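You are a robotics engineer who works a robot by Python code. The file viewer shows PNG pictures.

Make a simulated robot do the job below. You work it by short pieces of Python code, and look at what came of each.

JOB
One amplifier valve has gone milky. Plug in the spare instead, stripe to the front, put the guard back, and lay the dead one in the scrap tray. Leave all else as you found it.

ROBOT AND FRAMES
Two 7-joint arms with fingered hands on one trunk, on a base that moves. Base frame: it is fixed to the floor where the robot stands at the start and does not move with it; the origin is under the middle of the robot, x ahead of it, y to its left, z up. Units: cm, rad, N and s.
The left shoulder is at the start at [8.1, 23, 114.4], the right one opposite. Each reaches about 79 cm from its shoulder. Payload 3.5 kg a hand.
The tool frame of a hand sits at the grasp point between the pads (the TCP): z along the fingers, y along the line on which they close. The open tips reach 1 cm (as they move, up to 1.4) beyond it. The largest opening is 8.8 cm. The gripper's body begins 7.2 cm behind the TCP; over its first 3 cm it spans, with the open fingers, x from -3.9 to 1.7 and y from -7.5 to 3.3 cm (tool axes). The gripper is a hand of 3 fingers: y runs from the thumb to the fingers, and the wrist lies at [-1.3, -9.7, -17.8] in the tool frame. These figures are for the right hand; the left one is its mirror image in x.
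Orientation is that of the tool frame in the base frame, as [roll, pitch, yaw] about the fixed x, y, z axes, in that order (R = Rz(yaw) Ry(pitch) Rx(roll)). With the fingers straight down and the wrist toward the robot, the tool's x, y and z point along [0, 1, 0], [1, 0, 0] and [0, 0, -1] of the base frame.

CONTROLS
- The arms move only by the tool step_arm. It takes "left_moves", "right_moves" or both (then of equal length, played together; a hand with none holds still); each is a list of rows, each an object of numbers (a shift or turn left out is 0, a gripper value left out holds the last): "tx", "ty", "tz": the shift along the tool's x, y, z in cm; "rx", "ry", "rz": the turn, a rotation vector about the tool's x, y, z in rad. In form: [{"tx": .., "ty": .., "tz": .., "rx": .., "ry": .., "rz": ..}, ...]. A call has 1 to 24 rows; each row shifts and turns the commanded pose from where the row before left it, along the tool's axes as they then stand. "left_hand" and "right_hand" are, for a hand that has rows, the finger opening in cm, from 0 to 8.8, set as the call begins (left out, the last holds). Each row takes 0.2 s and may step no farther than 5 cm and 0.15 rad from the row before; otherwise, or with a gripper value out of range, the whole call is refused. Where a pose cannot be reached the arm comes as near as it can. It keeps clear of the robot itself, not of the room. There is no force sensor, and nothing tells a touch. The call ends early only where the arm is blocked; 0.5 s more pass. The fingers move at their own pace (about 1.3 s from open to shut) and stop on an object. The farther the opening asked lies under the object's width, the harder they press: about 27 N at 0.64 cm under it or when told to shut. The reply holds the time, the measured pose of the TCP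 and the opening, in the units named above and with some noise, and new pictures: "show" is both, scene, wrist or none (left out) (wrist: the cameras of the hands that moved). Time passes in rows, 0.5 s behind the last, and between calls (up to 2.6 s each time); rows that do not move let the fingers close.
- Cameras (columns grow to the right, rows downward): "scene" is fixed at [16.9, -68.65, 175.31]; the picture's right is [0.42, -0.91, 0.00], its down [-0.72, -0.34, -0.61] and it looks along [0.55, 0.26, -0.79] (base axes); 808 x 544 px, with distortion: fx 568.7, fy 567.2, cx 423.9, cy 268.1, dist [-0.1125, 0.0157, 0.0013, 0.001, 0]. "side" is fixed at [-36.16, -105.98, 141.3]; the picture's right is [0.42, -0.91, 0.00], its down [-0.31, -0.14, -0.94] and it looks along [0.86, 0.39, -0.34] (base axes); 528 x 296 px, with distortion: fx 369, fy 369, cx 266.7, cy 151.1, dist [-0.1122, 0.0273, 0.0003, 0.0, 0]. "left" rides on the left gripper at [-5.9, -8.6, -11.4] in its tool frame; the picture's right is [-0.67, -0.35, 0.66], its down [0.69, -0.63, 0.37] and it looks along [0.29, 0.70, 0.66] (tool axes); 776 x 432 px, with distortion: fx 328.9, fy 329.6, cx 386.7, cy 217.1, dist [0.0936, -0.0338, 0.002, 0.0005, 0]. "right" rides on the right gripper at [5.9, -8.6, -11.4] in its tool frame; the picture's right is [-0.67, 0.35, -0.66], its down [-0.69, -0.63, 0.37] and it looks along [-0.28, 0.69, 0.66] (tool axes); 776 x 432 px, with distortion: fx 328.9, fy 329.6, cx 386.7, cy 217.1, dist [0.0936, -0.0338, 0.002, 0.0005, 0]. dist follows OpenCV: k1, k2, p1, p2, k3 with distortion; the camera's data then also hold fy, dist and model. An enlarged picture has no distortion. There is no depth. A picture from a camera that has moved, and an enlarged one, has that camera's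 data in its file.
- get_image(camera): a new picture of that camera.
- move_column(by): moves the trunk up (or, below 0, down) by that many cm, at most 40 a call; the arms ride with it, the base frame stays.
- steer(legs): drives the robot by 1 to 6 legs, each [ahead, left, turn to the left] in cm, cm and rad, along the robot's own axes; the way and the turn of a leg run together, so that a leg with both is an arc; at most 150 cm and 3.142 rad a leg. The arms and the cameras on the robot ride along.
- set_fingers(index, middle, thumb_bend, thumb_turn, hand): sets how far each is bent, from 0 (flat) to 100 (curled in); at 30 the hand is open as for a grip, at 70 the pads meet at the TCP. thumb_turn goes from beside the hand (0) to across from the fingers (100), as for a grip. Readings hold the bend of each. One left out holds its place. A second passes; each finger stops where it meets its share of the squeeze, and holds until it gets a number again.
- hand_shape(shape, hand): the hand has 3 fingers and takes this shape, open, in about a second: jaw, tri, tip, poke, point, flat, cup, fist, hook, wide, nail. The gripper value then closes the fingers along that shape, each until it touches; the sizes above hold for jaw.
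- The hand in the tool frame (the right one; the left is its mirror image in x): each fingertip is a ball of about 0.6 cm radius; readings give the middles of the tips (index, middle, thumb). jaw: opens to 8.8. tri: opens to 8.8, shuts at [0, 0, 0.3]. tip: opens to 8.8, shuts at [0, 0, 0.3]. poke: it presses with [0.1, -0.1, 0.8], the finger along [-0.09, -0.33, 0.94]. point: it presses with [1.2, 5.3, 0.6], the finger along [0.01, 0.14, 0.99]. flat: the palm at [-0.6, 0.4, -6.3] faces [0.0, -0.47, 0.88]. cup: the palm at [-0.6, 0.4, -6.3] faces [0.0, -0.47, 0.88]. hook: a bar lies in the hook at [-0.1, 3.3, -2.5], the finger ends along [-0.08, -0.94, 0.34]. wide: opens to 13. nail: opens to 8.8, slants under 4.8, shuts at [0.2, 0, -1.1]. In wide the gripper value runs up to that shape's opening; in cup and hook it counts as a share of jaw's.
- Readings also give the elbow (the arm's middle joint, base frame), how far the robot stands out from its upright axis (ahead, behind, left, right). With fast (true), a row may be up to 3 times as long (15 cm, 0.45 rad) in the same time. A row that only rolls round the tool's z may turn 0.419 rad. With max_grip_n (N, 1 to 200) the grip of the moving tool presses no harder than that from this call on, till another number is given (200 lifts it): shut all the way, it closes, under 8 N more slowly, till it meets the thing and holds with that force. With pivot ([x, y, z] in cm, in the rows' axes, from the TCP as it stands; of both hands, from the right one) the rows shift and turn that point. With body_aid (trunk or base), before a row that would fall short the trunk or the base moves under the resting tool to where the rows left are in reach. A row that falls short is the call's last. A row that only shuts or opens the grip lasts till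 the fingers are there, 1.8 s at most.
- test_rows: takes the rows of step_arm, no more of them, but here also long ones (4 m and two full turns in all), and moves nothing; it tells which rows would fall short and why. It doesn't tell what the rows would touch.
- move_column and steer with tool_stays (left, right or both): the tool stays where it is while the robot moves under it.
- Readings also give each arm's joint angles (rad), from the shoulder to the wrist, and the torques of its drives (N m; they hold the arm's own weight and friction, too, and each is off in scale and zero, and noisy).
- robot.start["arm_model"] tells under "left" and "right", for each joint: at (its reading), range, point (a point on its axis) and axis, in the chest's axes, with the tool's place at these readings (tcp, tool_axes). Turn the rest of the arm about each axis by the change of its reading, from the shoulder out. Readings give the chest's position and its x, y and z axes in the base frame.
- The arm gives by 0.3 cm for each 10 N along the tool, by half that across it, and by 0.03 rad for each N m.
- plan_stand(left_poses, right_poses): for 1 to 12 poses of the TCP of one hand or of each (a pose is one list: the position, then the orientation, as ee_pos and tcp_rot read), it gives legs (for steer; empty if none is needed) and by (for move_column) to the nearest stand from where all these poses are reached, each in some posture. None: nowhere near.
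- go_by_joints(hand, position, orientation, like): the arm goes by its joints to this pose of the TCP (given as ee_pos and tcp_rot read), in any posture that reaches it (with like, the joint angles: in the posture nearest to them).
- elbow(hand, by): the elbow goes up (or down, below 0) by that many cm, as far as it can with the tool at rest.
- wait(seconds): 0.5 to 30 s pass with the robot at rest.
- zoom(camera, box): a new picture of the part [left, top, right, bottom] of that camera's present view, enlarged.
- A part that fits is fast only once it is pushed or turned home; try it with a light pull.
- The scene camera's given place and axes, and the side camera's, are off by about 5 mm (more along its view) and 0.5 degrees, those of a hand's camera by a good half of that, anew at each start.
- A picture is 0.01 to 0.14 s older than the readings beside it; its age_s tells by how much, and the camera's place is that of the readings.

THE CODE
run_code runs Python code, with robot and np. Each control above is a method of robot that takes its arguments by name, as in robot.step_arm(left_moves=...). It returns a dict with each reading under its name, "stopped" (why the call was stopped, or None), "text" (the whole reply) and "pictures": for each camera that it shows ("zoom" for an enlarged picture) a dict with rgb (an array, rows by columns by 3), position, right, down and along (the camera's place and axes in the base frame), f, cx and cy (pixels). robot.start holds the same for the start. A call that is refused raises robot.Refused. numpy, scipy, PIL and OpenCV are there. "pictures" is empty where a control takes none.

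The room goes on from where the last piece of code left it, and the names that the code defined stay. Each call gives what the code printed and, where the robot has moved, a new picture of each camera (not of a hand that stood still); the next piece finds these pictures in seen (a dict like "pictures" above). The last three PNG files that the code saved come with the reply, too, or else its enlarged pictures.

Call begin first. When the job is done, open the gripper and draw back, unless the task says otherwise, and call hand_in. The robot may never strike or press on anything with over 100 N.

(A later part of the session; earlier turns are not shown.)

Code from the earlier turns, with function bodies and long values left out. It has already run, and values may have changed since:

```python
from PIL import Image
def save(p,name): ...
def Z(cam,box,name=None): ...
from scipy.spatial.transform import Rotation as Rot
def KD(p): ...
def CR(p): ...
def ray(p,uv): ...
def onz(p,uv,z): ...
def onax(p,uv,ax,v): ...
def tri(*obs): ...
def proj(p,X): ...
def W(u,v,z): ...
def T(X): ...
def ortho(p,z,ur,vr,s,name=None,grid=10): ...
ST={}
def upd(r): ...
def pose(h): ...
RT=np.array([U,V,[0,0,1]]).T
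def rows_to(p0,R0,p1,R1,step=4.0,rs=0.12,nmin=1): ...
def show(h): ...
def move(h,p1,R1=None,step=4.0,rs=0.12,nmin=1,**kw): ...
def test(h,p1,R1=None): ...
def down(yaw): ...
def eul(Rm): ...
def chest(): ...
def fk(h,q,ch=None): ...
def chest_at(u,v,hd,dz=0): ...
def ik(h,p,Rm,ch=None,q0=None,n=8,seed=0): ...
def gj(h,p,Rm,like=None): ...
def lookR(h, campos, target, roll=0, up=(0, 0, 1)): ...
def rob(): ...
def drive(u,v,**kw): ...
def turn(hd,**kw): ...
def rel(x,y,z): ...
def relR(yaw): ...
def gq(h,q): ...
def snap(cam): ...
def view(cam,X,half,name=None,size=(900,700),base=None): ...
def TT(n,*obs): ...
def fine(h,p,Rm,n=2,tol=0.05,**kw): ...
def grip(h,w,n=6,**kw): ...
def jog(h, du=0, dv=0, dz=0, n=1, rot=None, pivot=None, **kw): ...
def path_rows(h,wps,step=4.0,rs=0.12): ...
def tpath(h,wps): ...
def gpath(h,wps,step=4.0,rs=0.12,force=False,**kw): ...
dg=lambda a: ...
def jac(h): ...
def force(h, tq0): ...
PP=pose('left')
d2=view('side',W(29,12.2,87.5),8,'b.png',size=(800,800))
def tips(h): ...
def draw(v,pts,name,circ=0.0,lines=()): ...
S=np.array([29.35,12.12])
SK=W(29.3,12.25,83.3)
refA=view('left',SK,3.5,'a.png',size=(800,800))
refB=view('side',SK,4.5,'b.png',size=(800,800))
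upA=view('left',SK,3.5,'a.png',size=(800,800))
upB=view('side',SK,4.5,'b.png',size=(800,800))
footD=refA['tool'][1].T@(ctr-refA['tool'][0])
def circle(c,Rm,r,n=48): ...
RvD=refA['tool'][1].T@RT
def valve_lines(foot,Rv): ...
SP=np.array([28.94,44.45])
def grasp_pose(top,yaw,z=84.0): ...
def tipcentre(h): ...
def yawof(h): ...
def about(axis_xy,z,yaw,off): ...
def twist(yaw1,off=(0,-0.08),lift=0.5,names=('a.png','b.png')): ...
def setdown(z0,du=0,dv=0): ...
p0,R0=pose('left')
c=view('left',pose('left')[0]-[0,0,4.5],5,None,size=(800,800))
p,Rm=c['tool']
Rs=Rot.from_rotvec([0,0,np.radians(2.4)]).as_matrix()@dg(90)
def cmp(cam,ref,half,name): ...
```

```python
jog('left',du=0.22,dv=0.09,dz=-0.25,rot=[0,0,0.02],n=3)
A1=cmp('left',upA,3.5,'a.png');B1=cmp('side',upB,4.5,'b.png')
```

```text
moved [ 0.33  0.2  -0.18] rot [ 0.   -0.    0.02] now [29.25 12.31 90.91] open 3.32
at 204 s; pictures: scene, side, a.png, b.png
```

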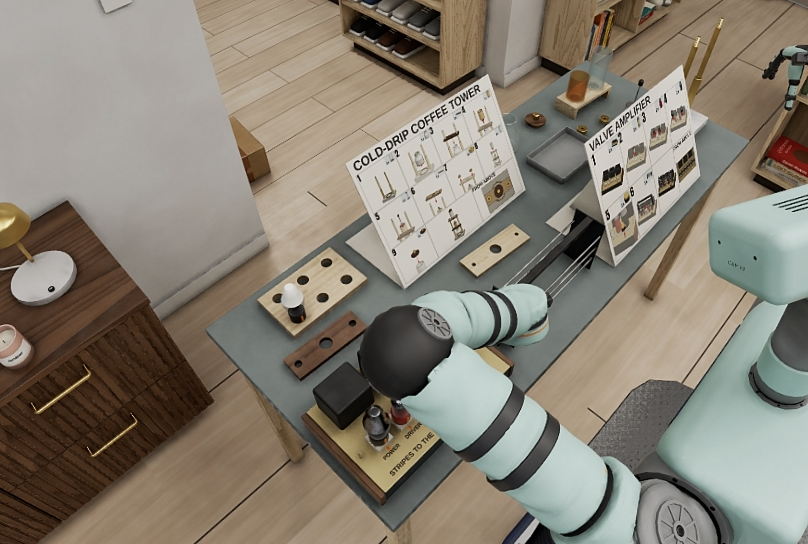

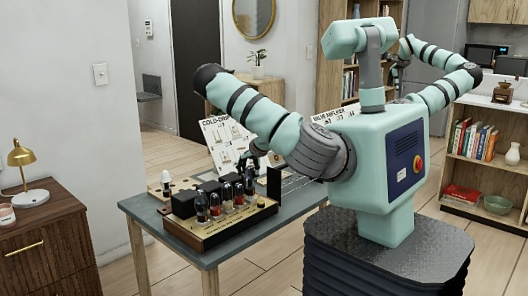

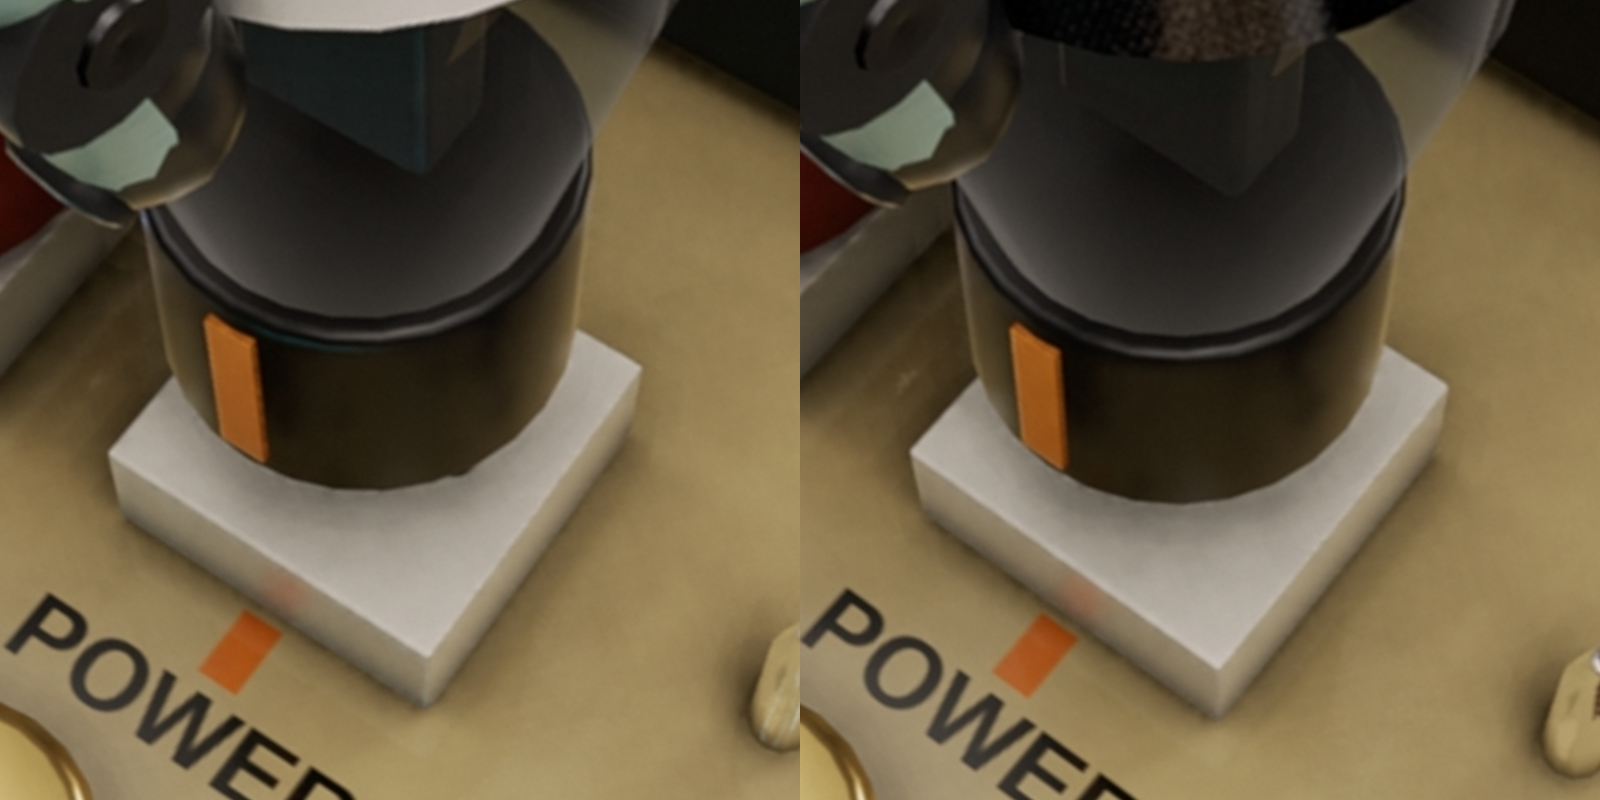

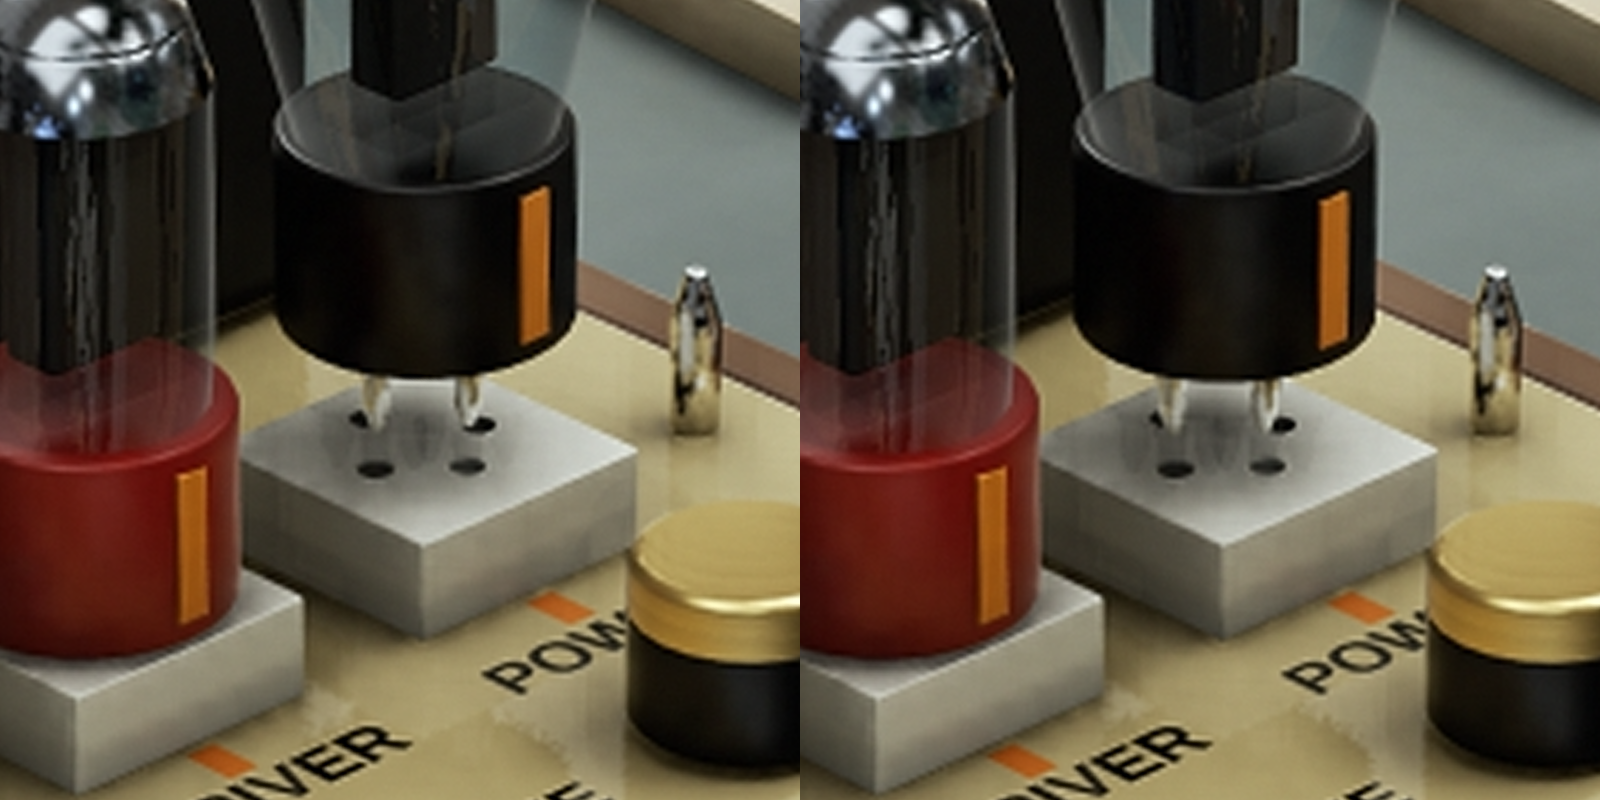

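```python
tq0=ST['left_joint torques']
for i in range(3):
    jog('left',dz=-0.25,n=2)
    f=force('left',tq0);print('  F',f)
    if f[2]>5: break
A1=cmp('left',refA,3.5,'a.png');B1=cmp('side',refB,4.5,'b.png')
```

```text
moved [-0.05 -0.04 -0.45] rot [0. 0. 0.] now [29.2  12.28 90.46] open 3.32
  F [-1.   -1.14  0.43]
moved [-0.06  0.05 -0.04] rot [0. 0. 0.] now [29.14 12.33 90.42] open 3.31
  F [-0.6  -1.34  0.1 ]
moved [ 0.12 -0.   -0.3 ] rot [0. 0. 0.] now [29.26 12.33 90.12] open 3.31
  F [0.14 0.17 1.21]
at 206 s; pictures: scene, left, side, a.png, b.png
```

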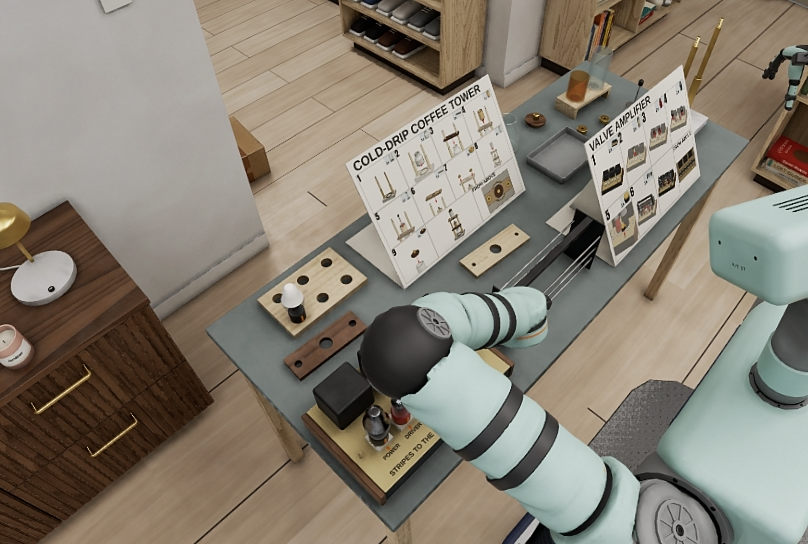

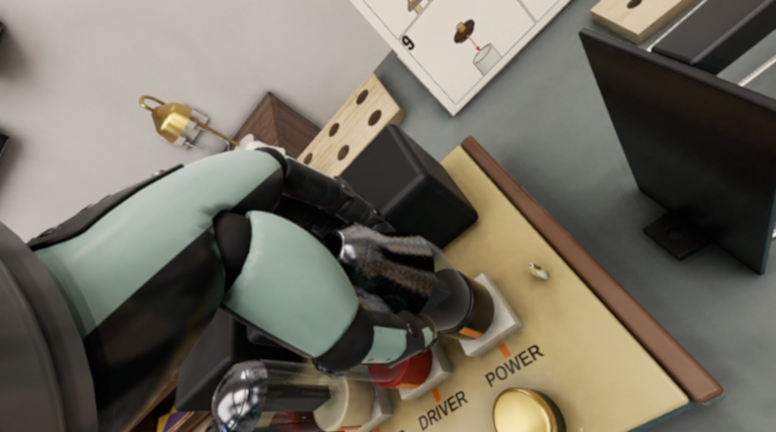

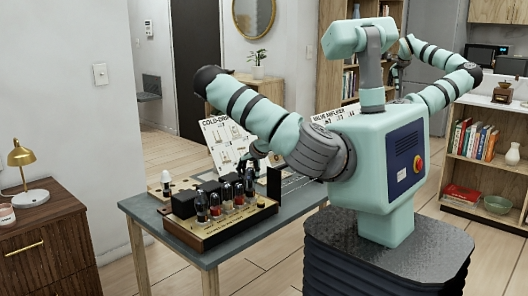

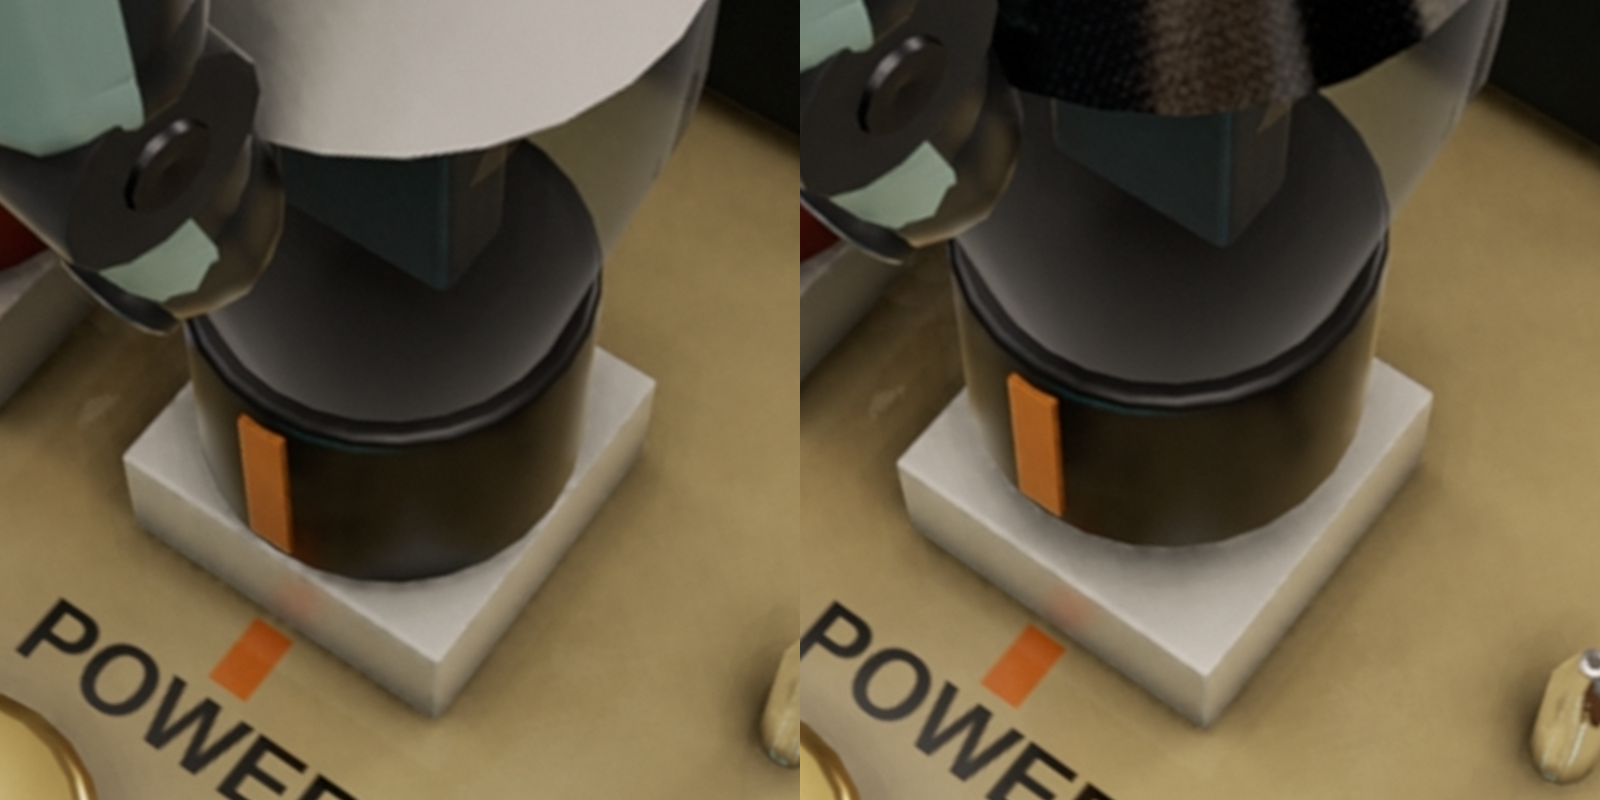

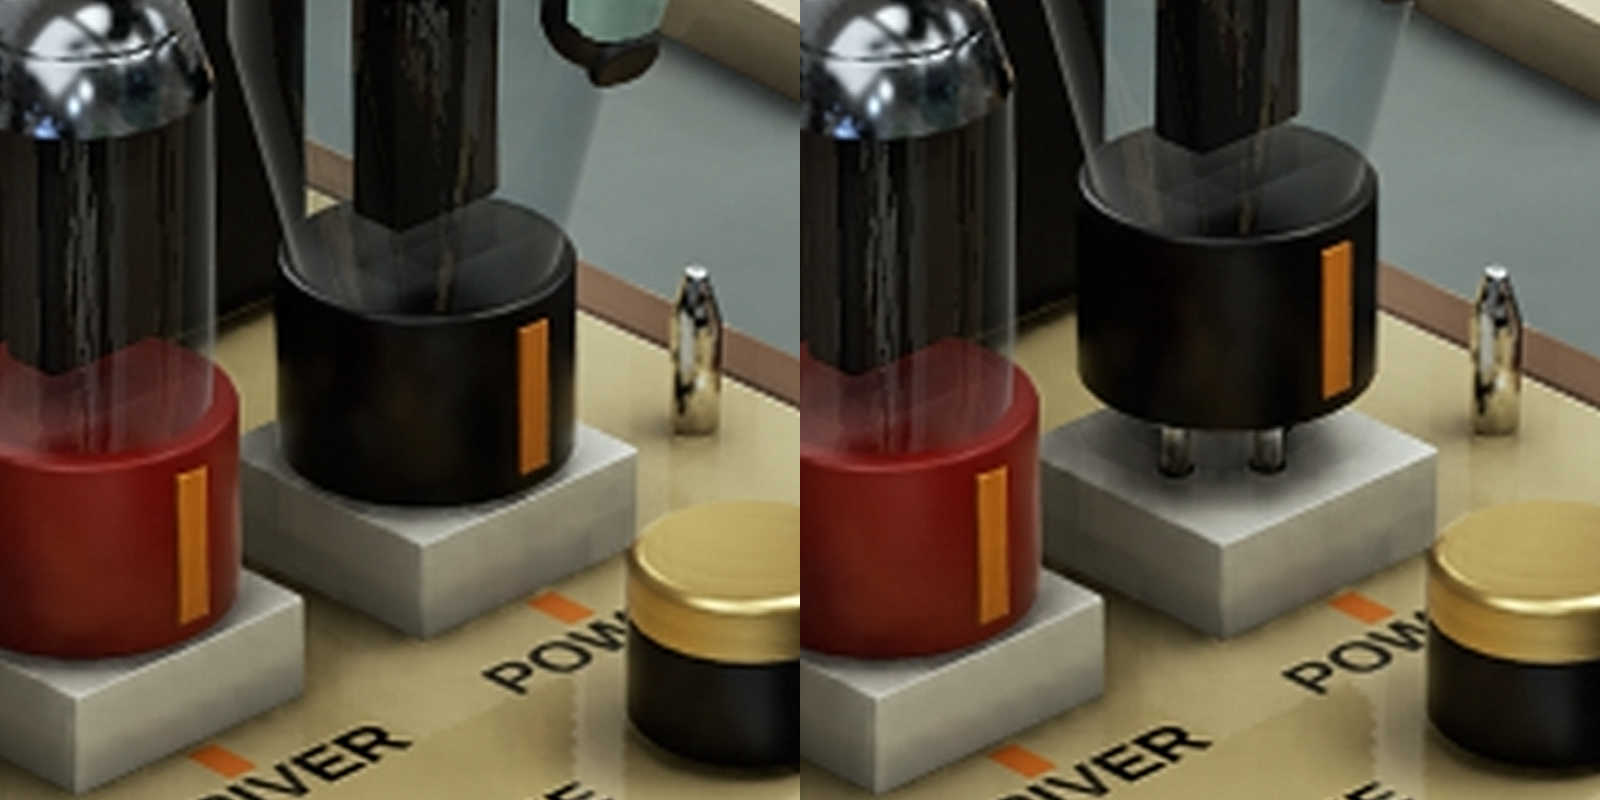

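```python
cz=0
for i in range(8):
    jog('left',dz=-0.22,n=2);cz+=0.22
    f=force('left',tq0);print('  F',f)
    if f[2]>16: break
A1=cmp('left',refA,3.5,'a.png');B1=cmp('side',refB,4.5,'b.png')
```

```text
moved [ 0.1  -0.03 -0.05] rot [0. 0. 0.] now [29.36 12.3  90.07] open 3.31
  F [-0.06 -1.19  2.63]
moved [-0.24 -0.01 -0.4 ] rot [-0. -0. -0.] now [29.12 12.29 89.67] open 3.31
  F [0.27 0.62 2.74]
moved [0.22 0.15 0.09] rot [0. 0. 0.] now [29.35 12.44 89.76] open 3.31
  F [0.34 0.35 4.72]
moved [-0.12 -0.21 -0.09] rot [ 0. -0. -0.] now [29.23 12.23 89.67] open 3.31
  F [ 0.1  -1.    8.48]
moved [ 0.06  0.07 -0.4 ] rot [-0.  0.  0.] now [29.29 12.3  89.27] open 3.27
  F [ 0.25 -0.22  7.14]
moved [ 0.01 -0.03 -0.03] rot [ 0. -0.  0.] now [29.3  12.28 89.24] open 3.31
  F [-0.98  0.54  6.85]
moved [-0.06  0.02 -0.09] rot [0. 0. 0.] now [29.24 12.3  89.15] open 3.33
  F [-1.7  -1.74 12.29]
moved [-0.03  0.01 -0.02] rot [0. 0. 0.] now [29.21 12.31 89.13] open 3.34
  F [-1.35 -2.04 14.15]
at 211 s; pictures: scene, left, side, a.png, b.png
```

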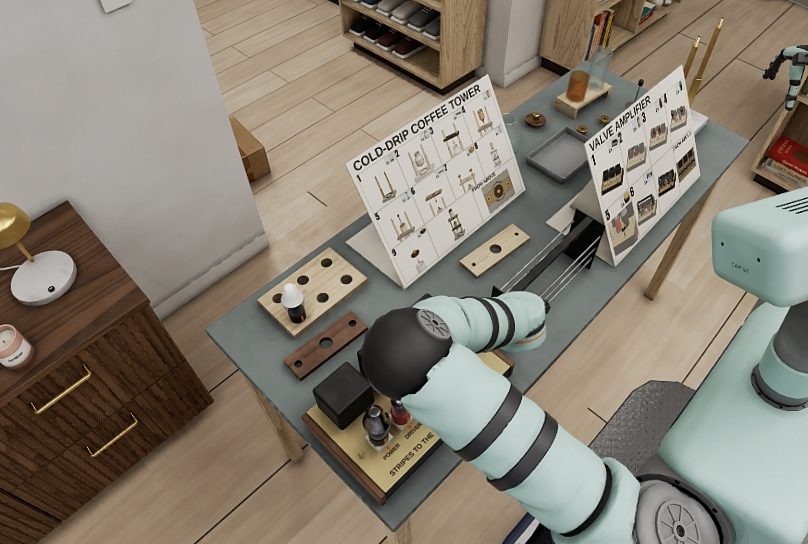

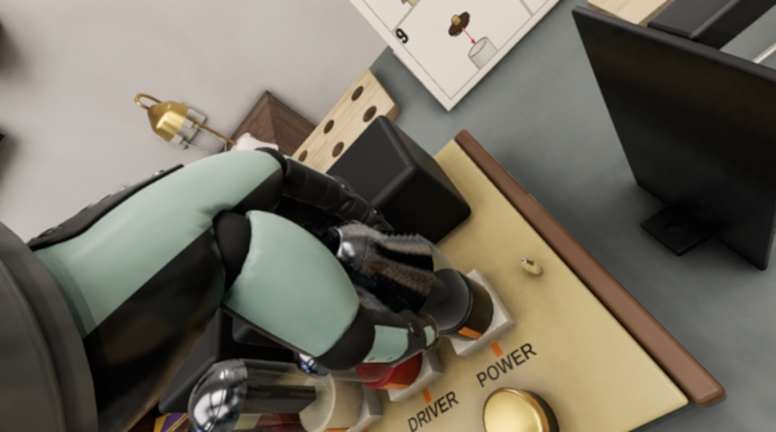

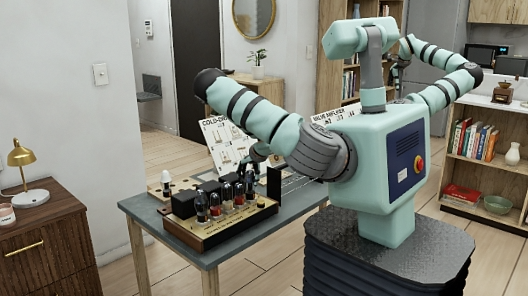

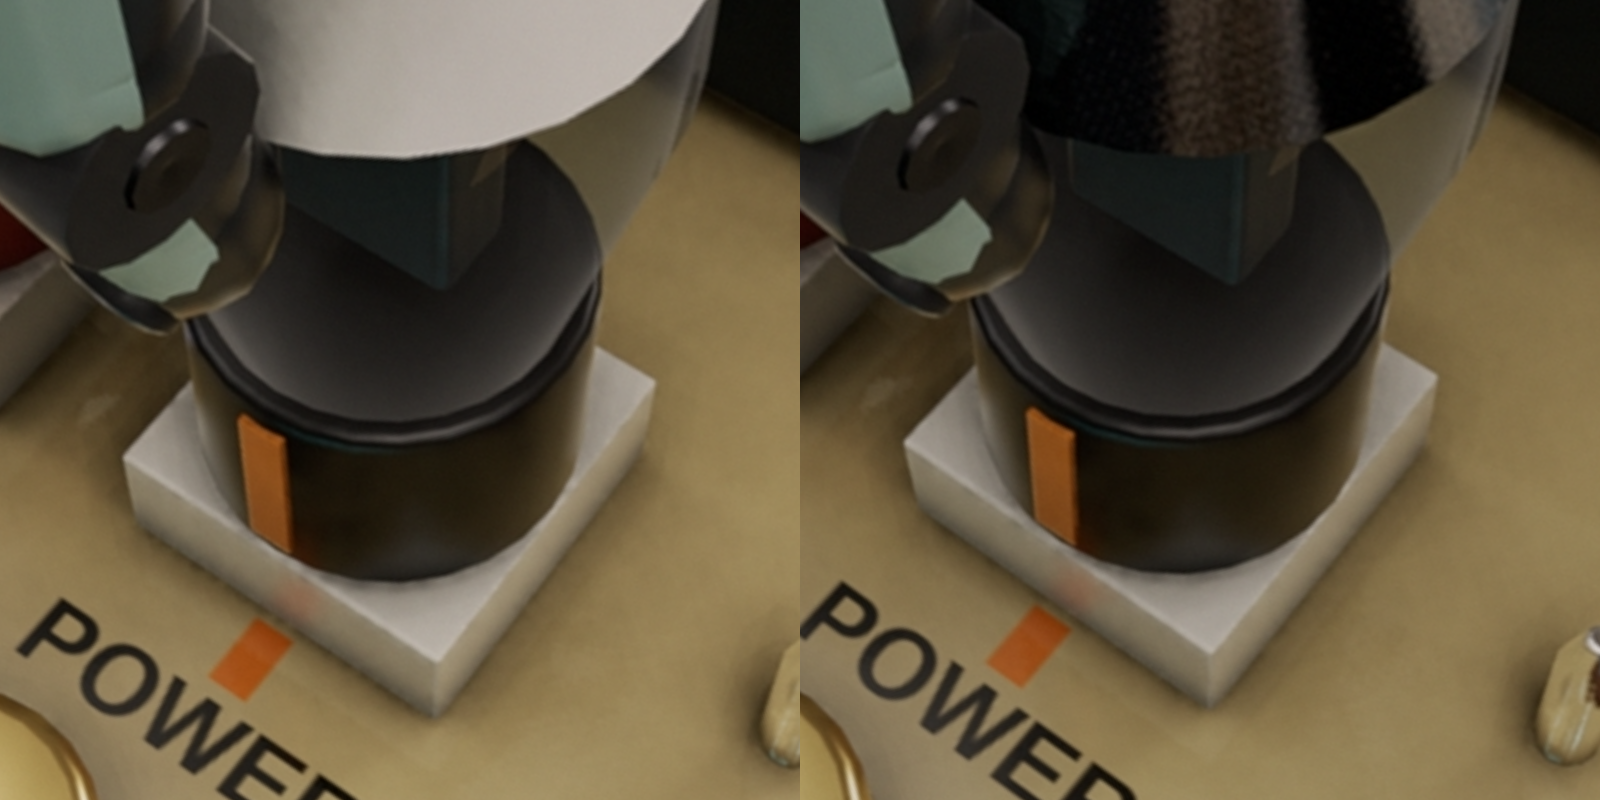

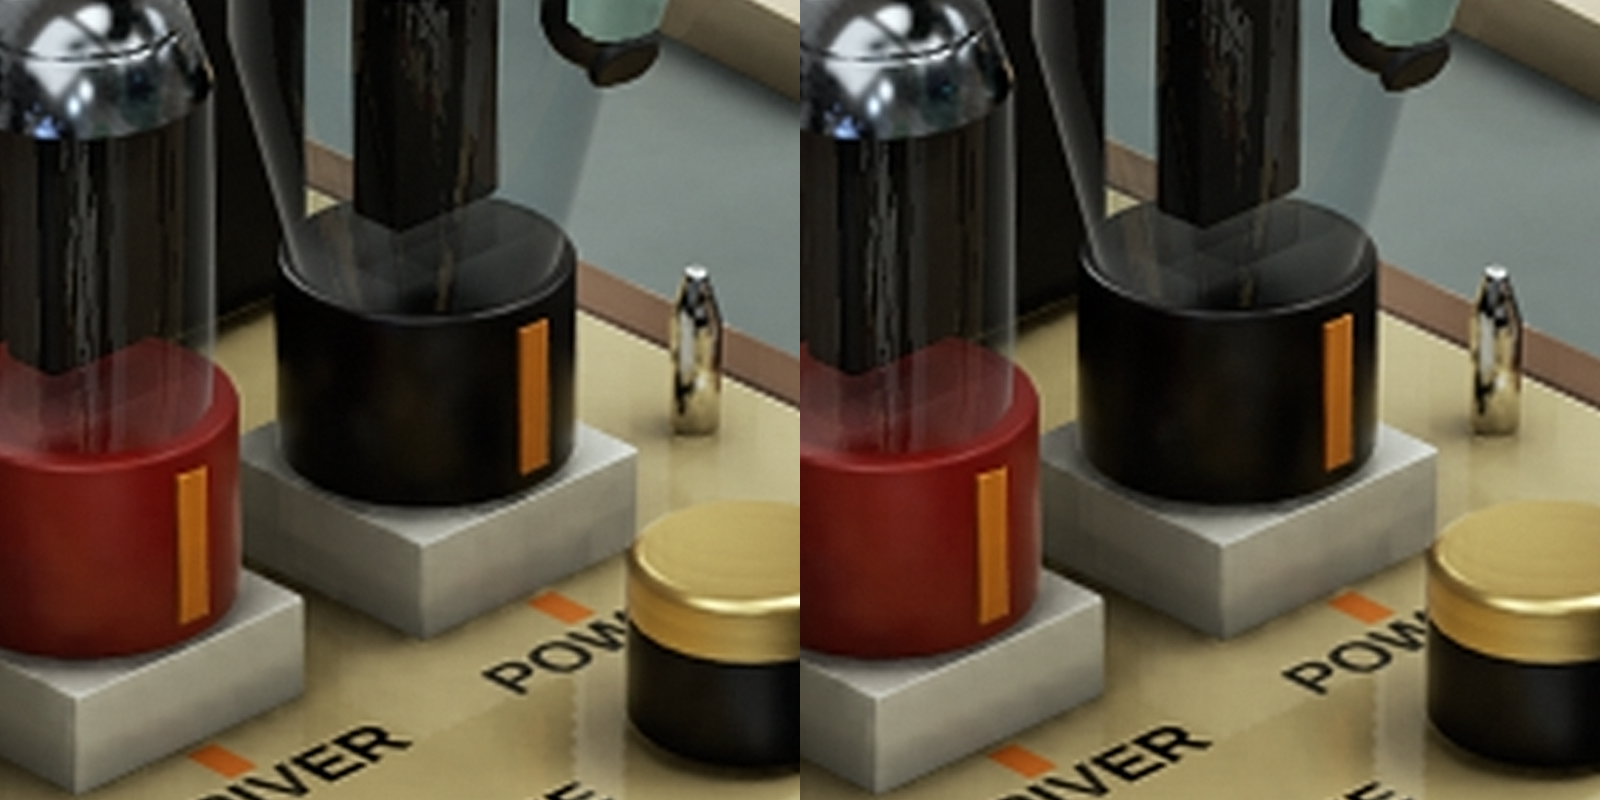

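```python
jog('left',dz=-0.2,n=2);print(force('left',tq0))
for i in range(9):
    jog('left',dz=0.15,n=1)
    f=force('left',tq0);print('  F',f)
    if f[2]<-3.5: break
B1=cmp('side',refB,4.5,'b.png')
```

```text
moved [-0.02  0.02 -0.16] rot [ 0. -0. -0.] now [29.2  12.33 88.97] open 3.39
[-1.45 -1.48 17.22]
moved [ 0.02 -0.02  0.  ] rot [-0. -0.  0.] now [29.21 12.31 88.97] open 3.39
  F [-3.65 -0.3  15.52]
moved [-0.01  0.01  0.03] rot [-0. -0. -0.] now [29.2  12.32 89.  ] open 3.39
  F [-3.08 -0.91 12.8 ]
moved [-0.02  0.02  0.02] rot [-0. -0. -0.] now [29.18 12.33 89.02] open 3.39
  F [-0.59 -2.6  11.25]
moved [-0.04 -0.1   0.1 ] rot [0. 0. 0.] now [29.14 12.23 89.12] open 3.38
  F [-1.17 -0.79  8.02]
moved [0.02 0.02 0.01] rot [-0.  0.  0.] now [29.16 12.25 89.13] open 3.38
  F [-3.81 -2.65  6.94]
moved [ 0.02 -0.03  0.02] rot [-0. -0. -0.] now [29.18 12.22 89.15] open 3.34
  F [-2.79 -2.9   2.96]
moved [-0.02 -0.02  0.03] rot [0. 0. 0.] now [29.16 12.21 89.18] open 3.34
  F [-0.33 -0.74  0.95]
moved [-0.02  0.12  0.14] rot [0. 0. 0.] now [29.14 12.33 89.32] open 3.3
  F [-0.81 -0.42 -2.83]
moved [-0.    0.01  0.04] rot [0. 0. 0.] now [29.14 12.34 89.36] open 3.28
  F [-1.27 -1.96 -3.13]
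at 216 s; pictures: scene, side, b.png
```

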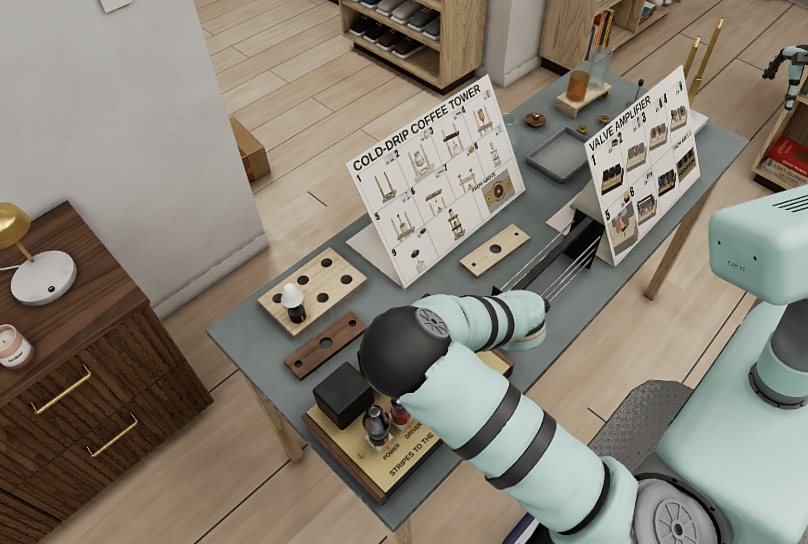

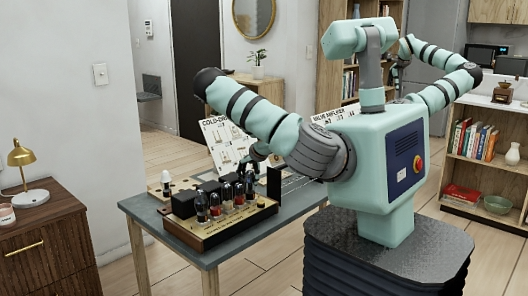

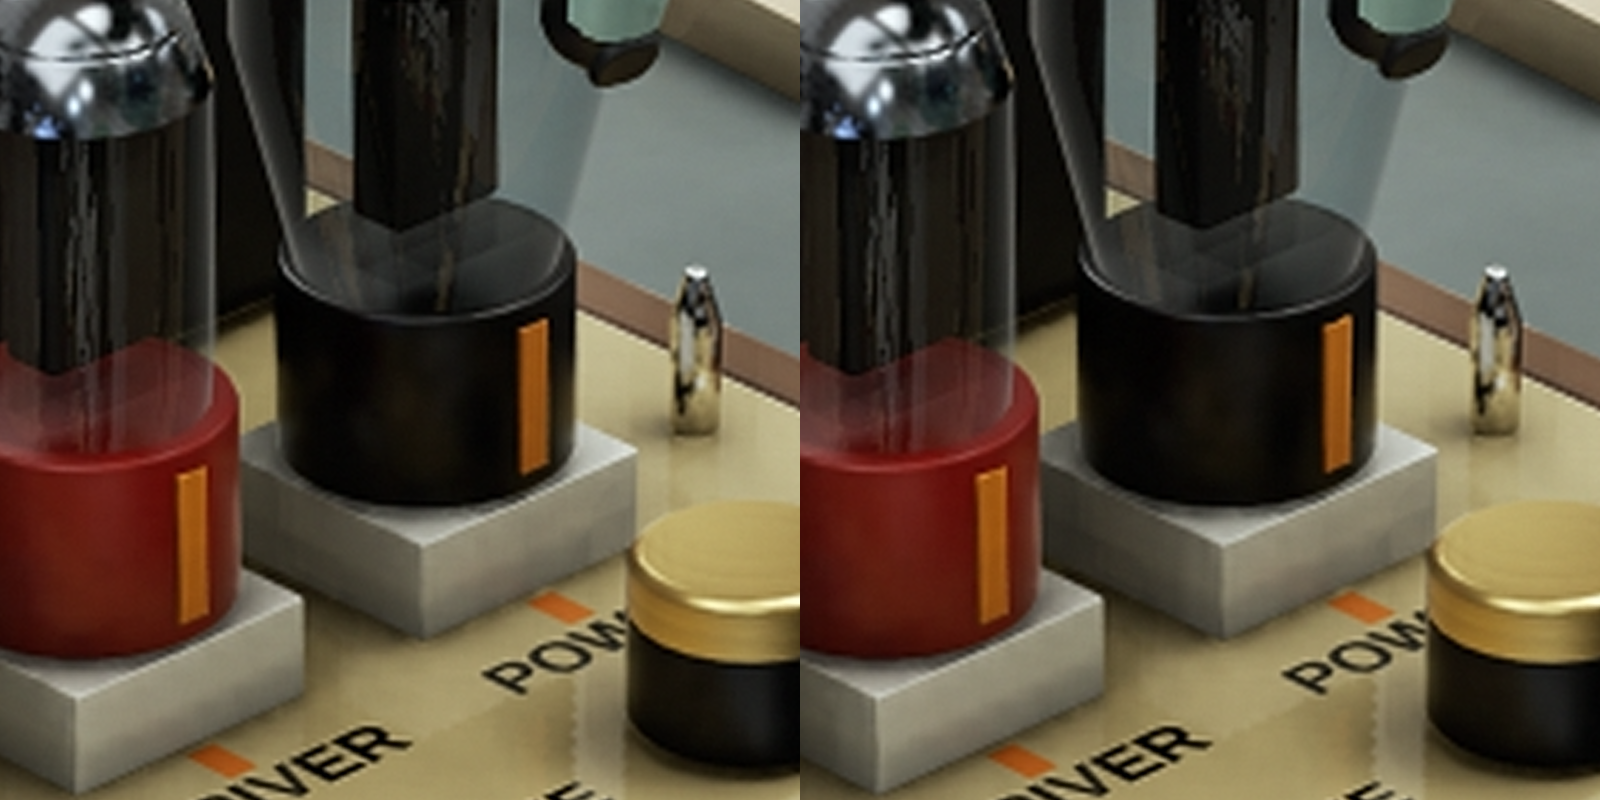

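```python
jog('left',dz=0.15,n=1);print(force('left',tq0))
B1=cmp('side',refB,4.5,'a.png')
jog('left',dz=-0.9,n=4);print(force('left',tq0))
jog('left',dz=0.45,n=2);print(force('left',tq0))
grip('left',5.8,6)
p0,R0=pose('left')
gpath('left',[(p0+[0,0,8],R0)],step=1.2)
B1=cmp('side',refB,4.5,'b.png')
c=view('side',W(S[0],S[1],87.5),8,None,size=(800,800))
Image.fromarray(np.hstack([d2['rgb'],view('side',W(29,12.2,87.5),8,None,size=(800,800))['rgb']])).save('c.png')
```

```text
moved [ 0.02 -0.   -0.07] rot [-0. -0. -0.] now [29.16 12.34 89.29] open 3.23
[ 1.21 -0.56 -8.45]
moved [ 0.08 -0.02 -0.13] rot [0.01 0.   0.  ] now [29.24 12.32 89.16] open 3.27
[-2.39 -2.23  8.86]
moved [0.05 0.1  0.03] rot [-0. -0. -0.] now [29.29 12.42 89.19] open 3.27
[-1.61 -3.06  1.17]
opening 5.84 tips [[-0.38, 3.45, 0.4], [1.01, 3.46, 0.32], [-0.05, -3.55, 0.27]] bend [44.0, 44.0, 43.0, 99.0]
every row is in reach
err [ 0.02 -0.17  0.15] [-0. -0.  0.]
left T [29.2  12.23 97.29] x [-1.   -0.06 -0.01] y [-0.06  1.    0.  ] z [ 0.01  0.   -1.  ] open 5.84 q [2.295, 0.845, -1.958, 2.19, -2.313, 1.3, -1.501] elbow [  4.35  -1.06 130.93]
at 222 s; pictures: scene, left, side, a.png, b.png, c.png
```

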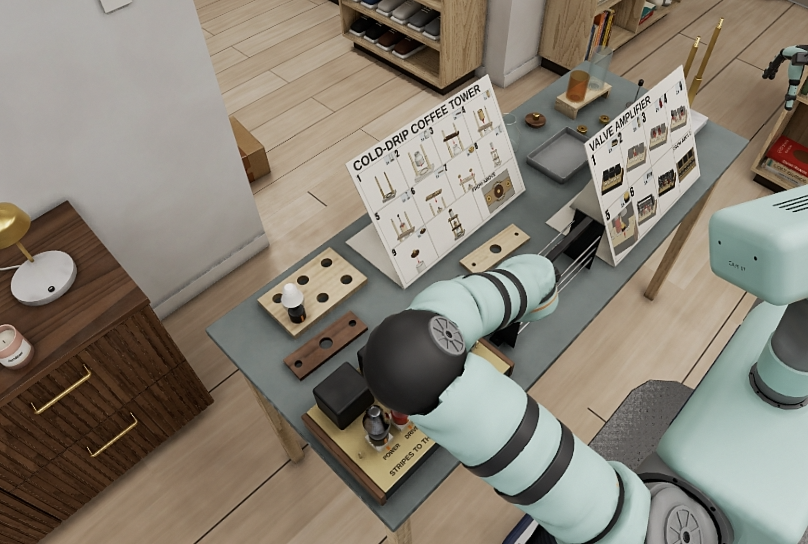

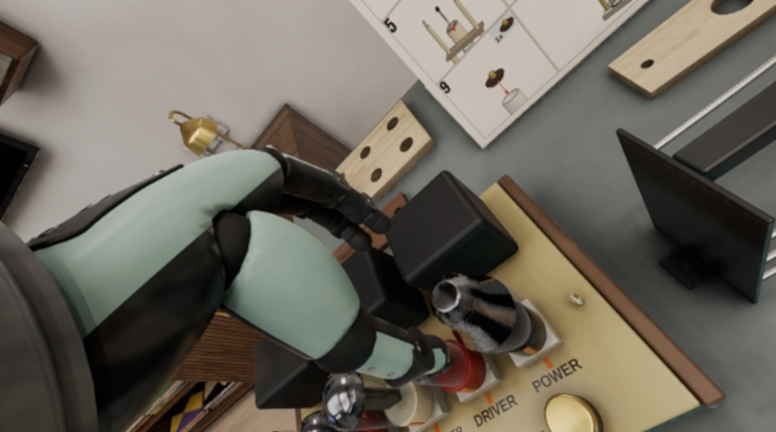

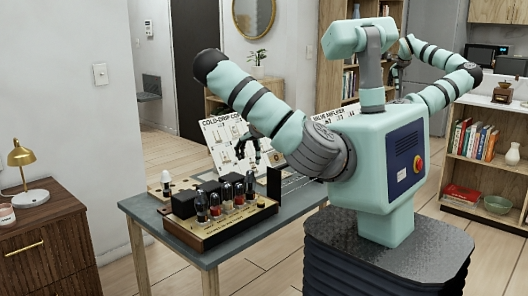

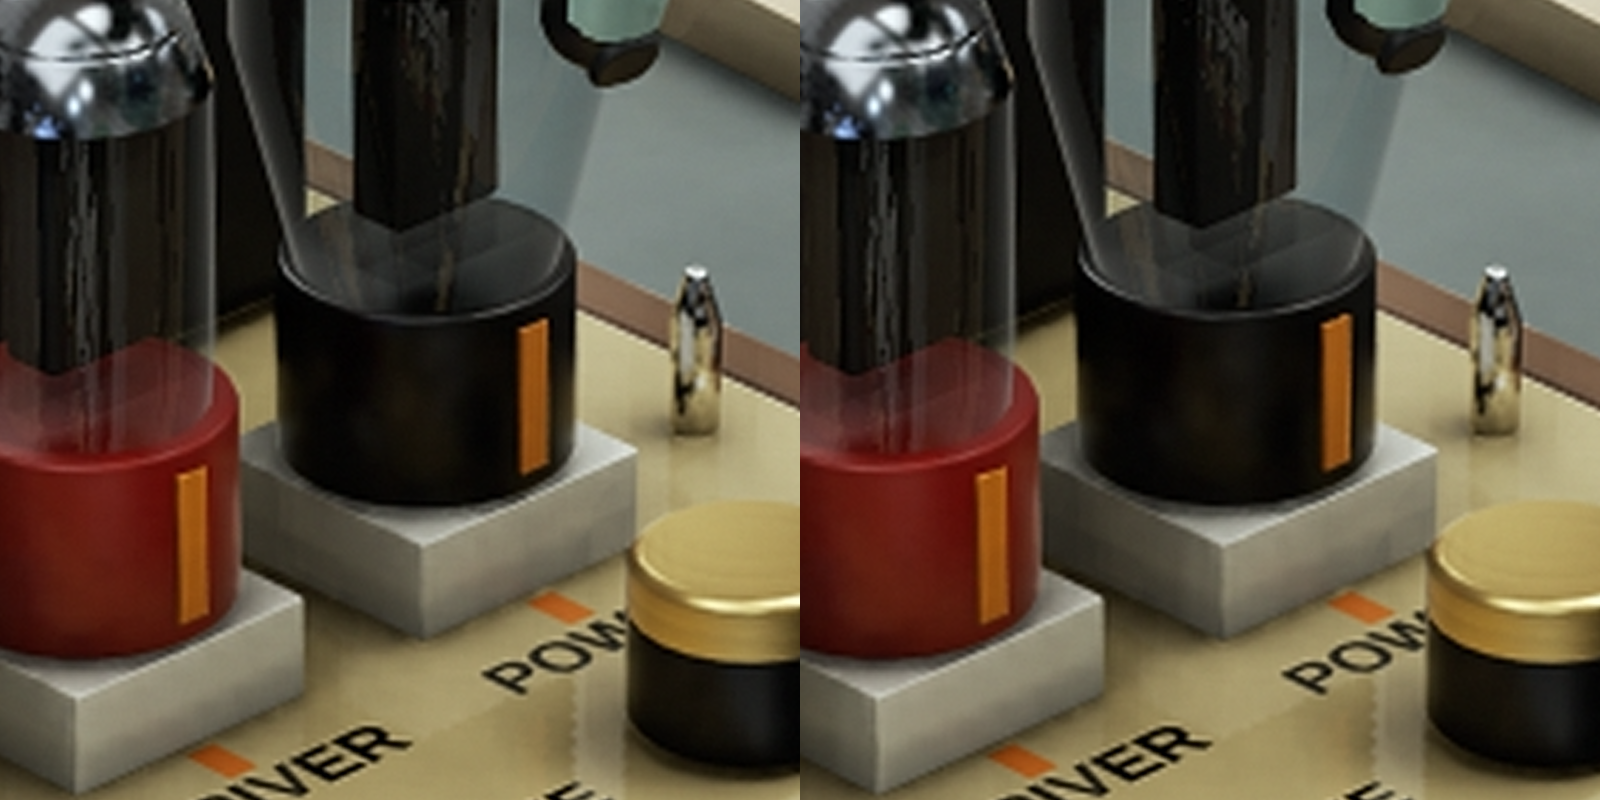

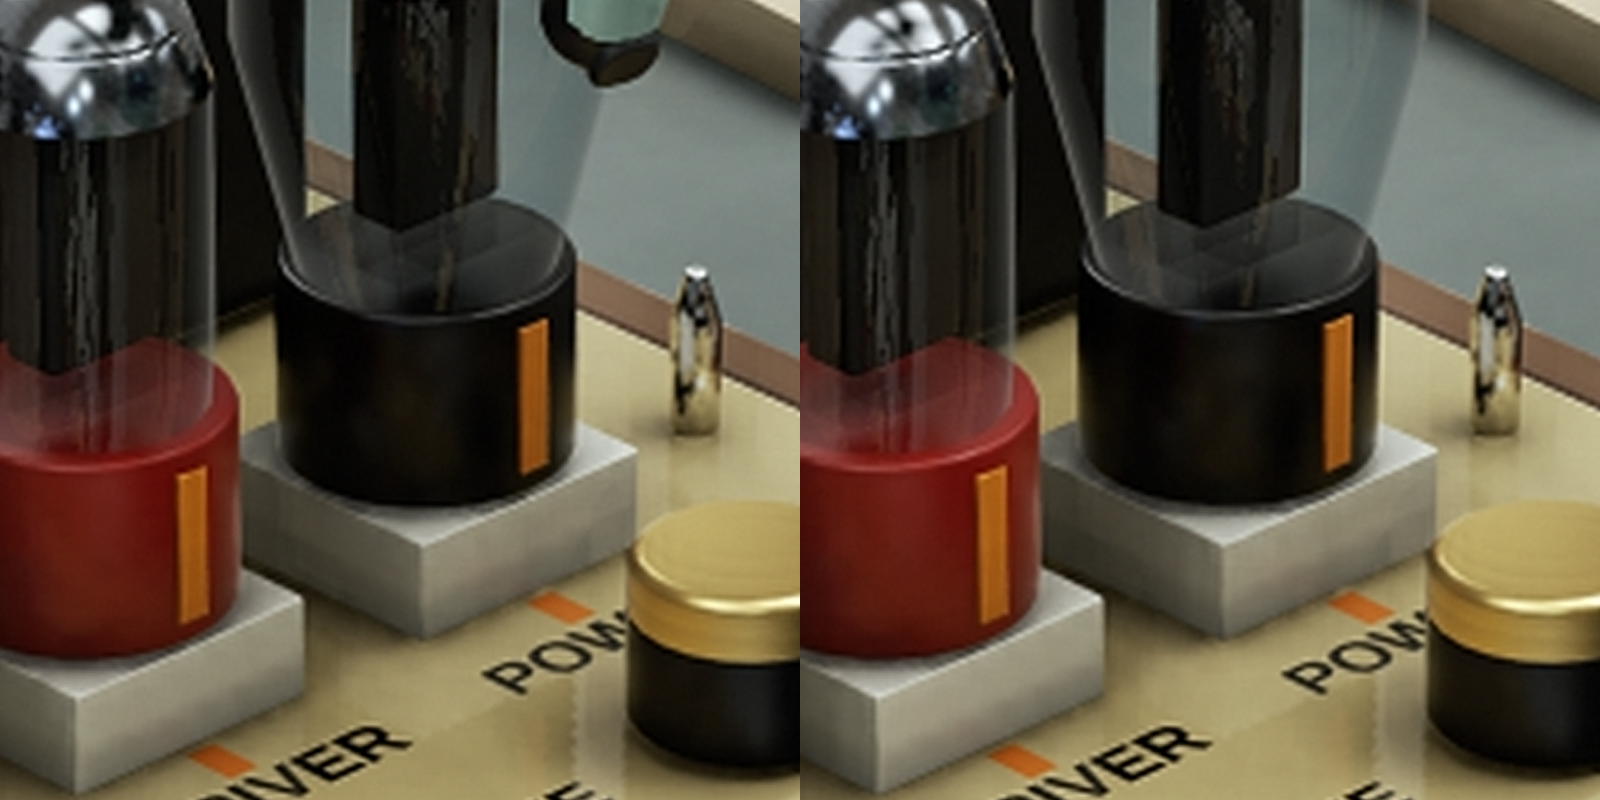

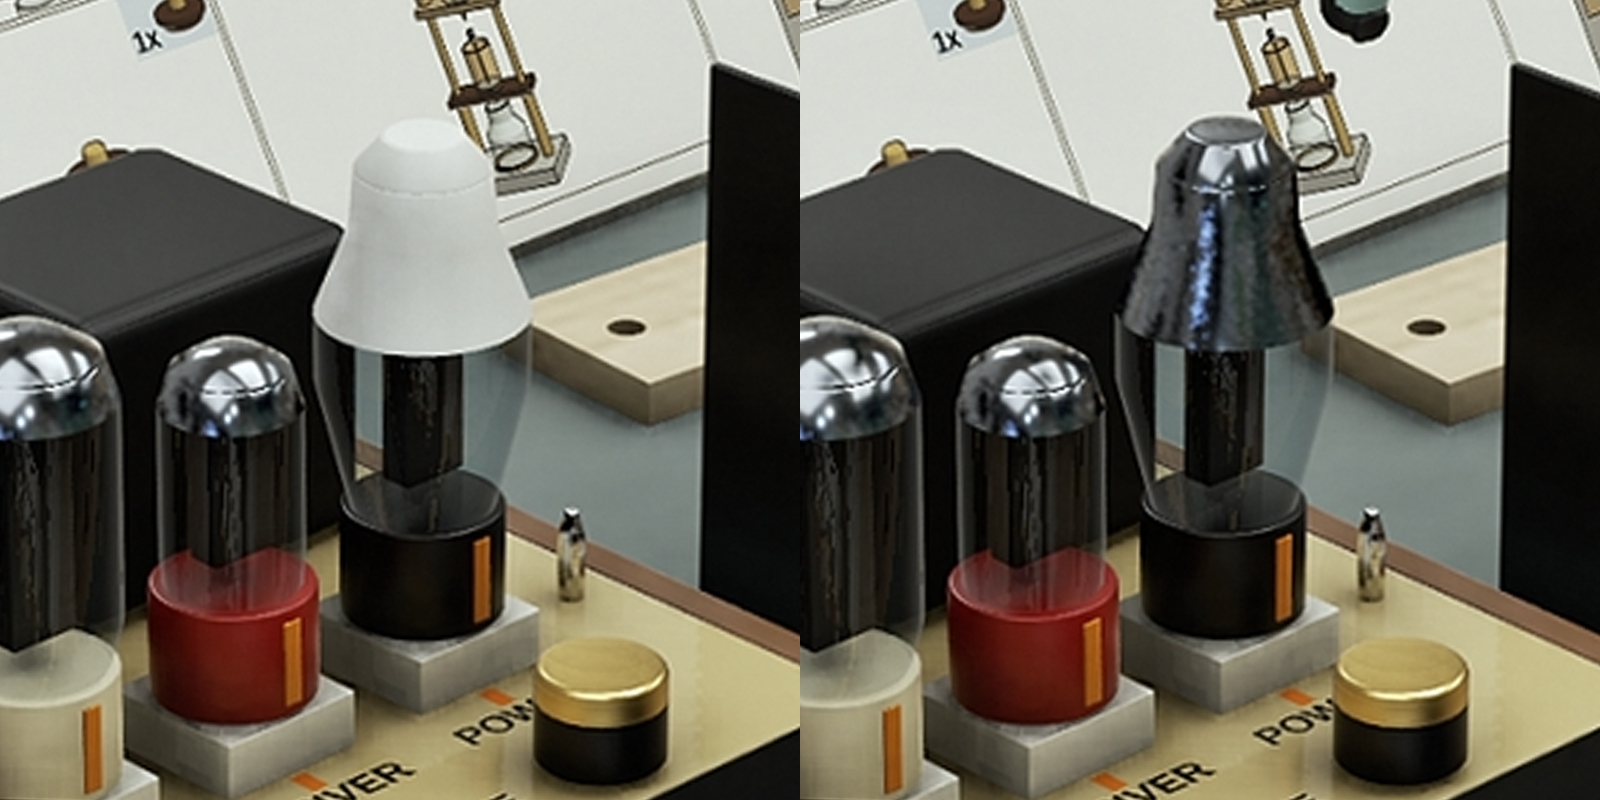

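```python
gpath('left',[(W(29.3,12.3,102),dg(90))],step=2,left_hand=3.0)
ok=tpath('left',[(W(54.9,12.1,102),dg(90)),(W(54.9,12.1,90),dg(90)),(W(54.9,12.1,111),dg(90)),(W(18.9,12.3,111),dg(90)),(W(18.9,12.3,95.4),dg(90))])
print(T(PP[0]),RT.T@PP[1])
```

```text
every row is in reach
err [-0.02  0.   -0.16] [0.01 0.01 0.  ]
left T [ 29.28  12.3  101.84] x [-1.   -0.    0.01] y [-0.    1.    0.01] z [-0.01  0.01 -1.  ] open 2.82 q [2.382, 0.911, -1.915, 2.171, -2.169, 1.29, -1.676] elbow [  3.12  -3.18 133.06]
left hand would fall short: row 11 (row 11: the arm would meet the robot's body; short by 1.7 cm and 0.0 rad; another posture of the arm reaches the last pose; with body_aid the robot looks for a place from which the rows are in reach)
[54.94 12.24 90.04] [[-1.   -0.02 -0.  ]
 [-0.02  1.   -0.  ]
 [ 0.   -0.   -1.  ]]
at 223 s; pictures: scene, left, side
```

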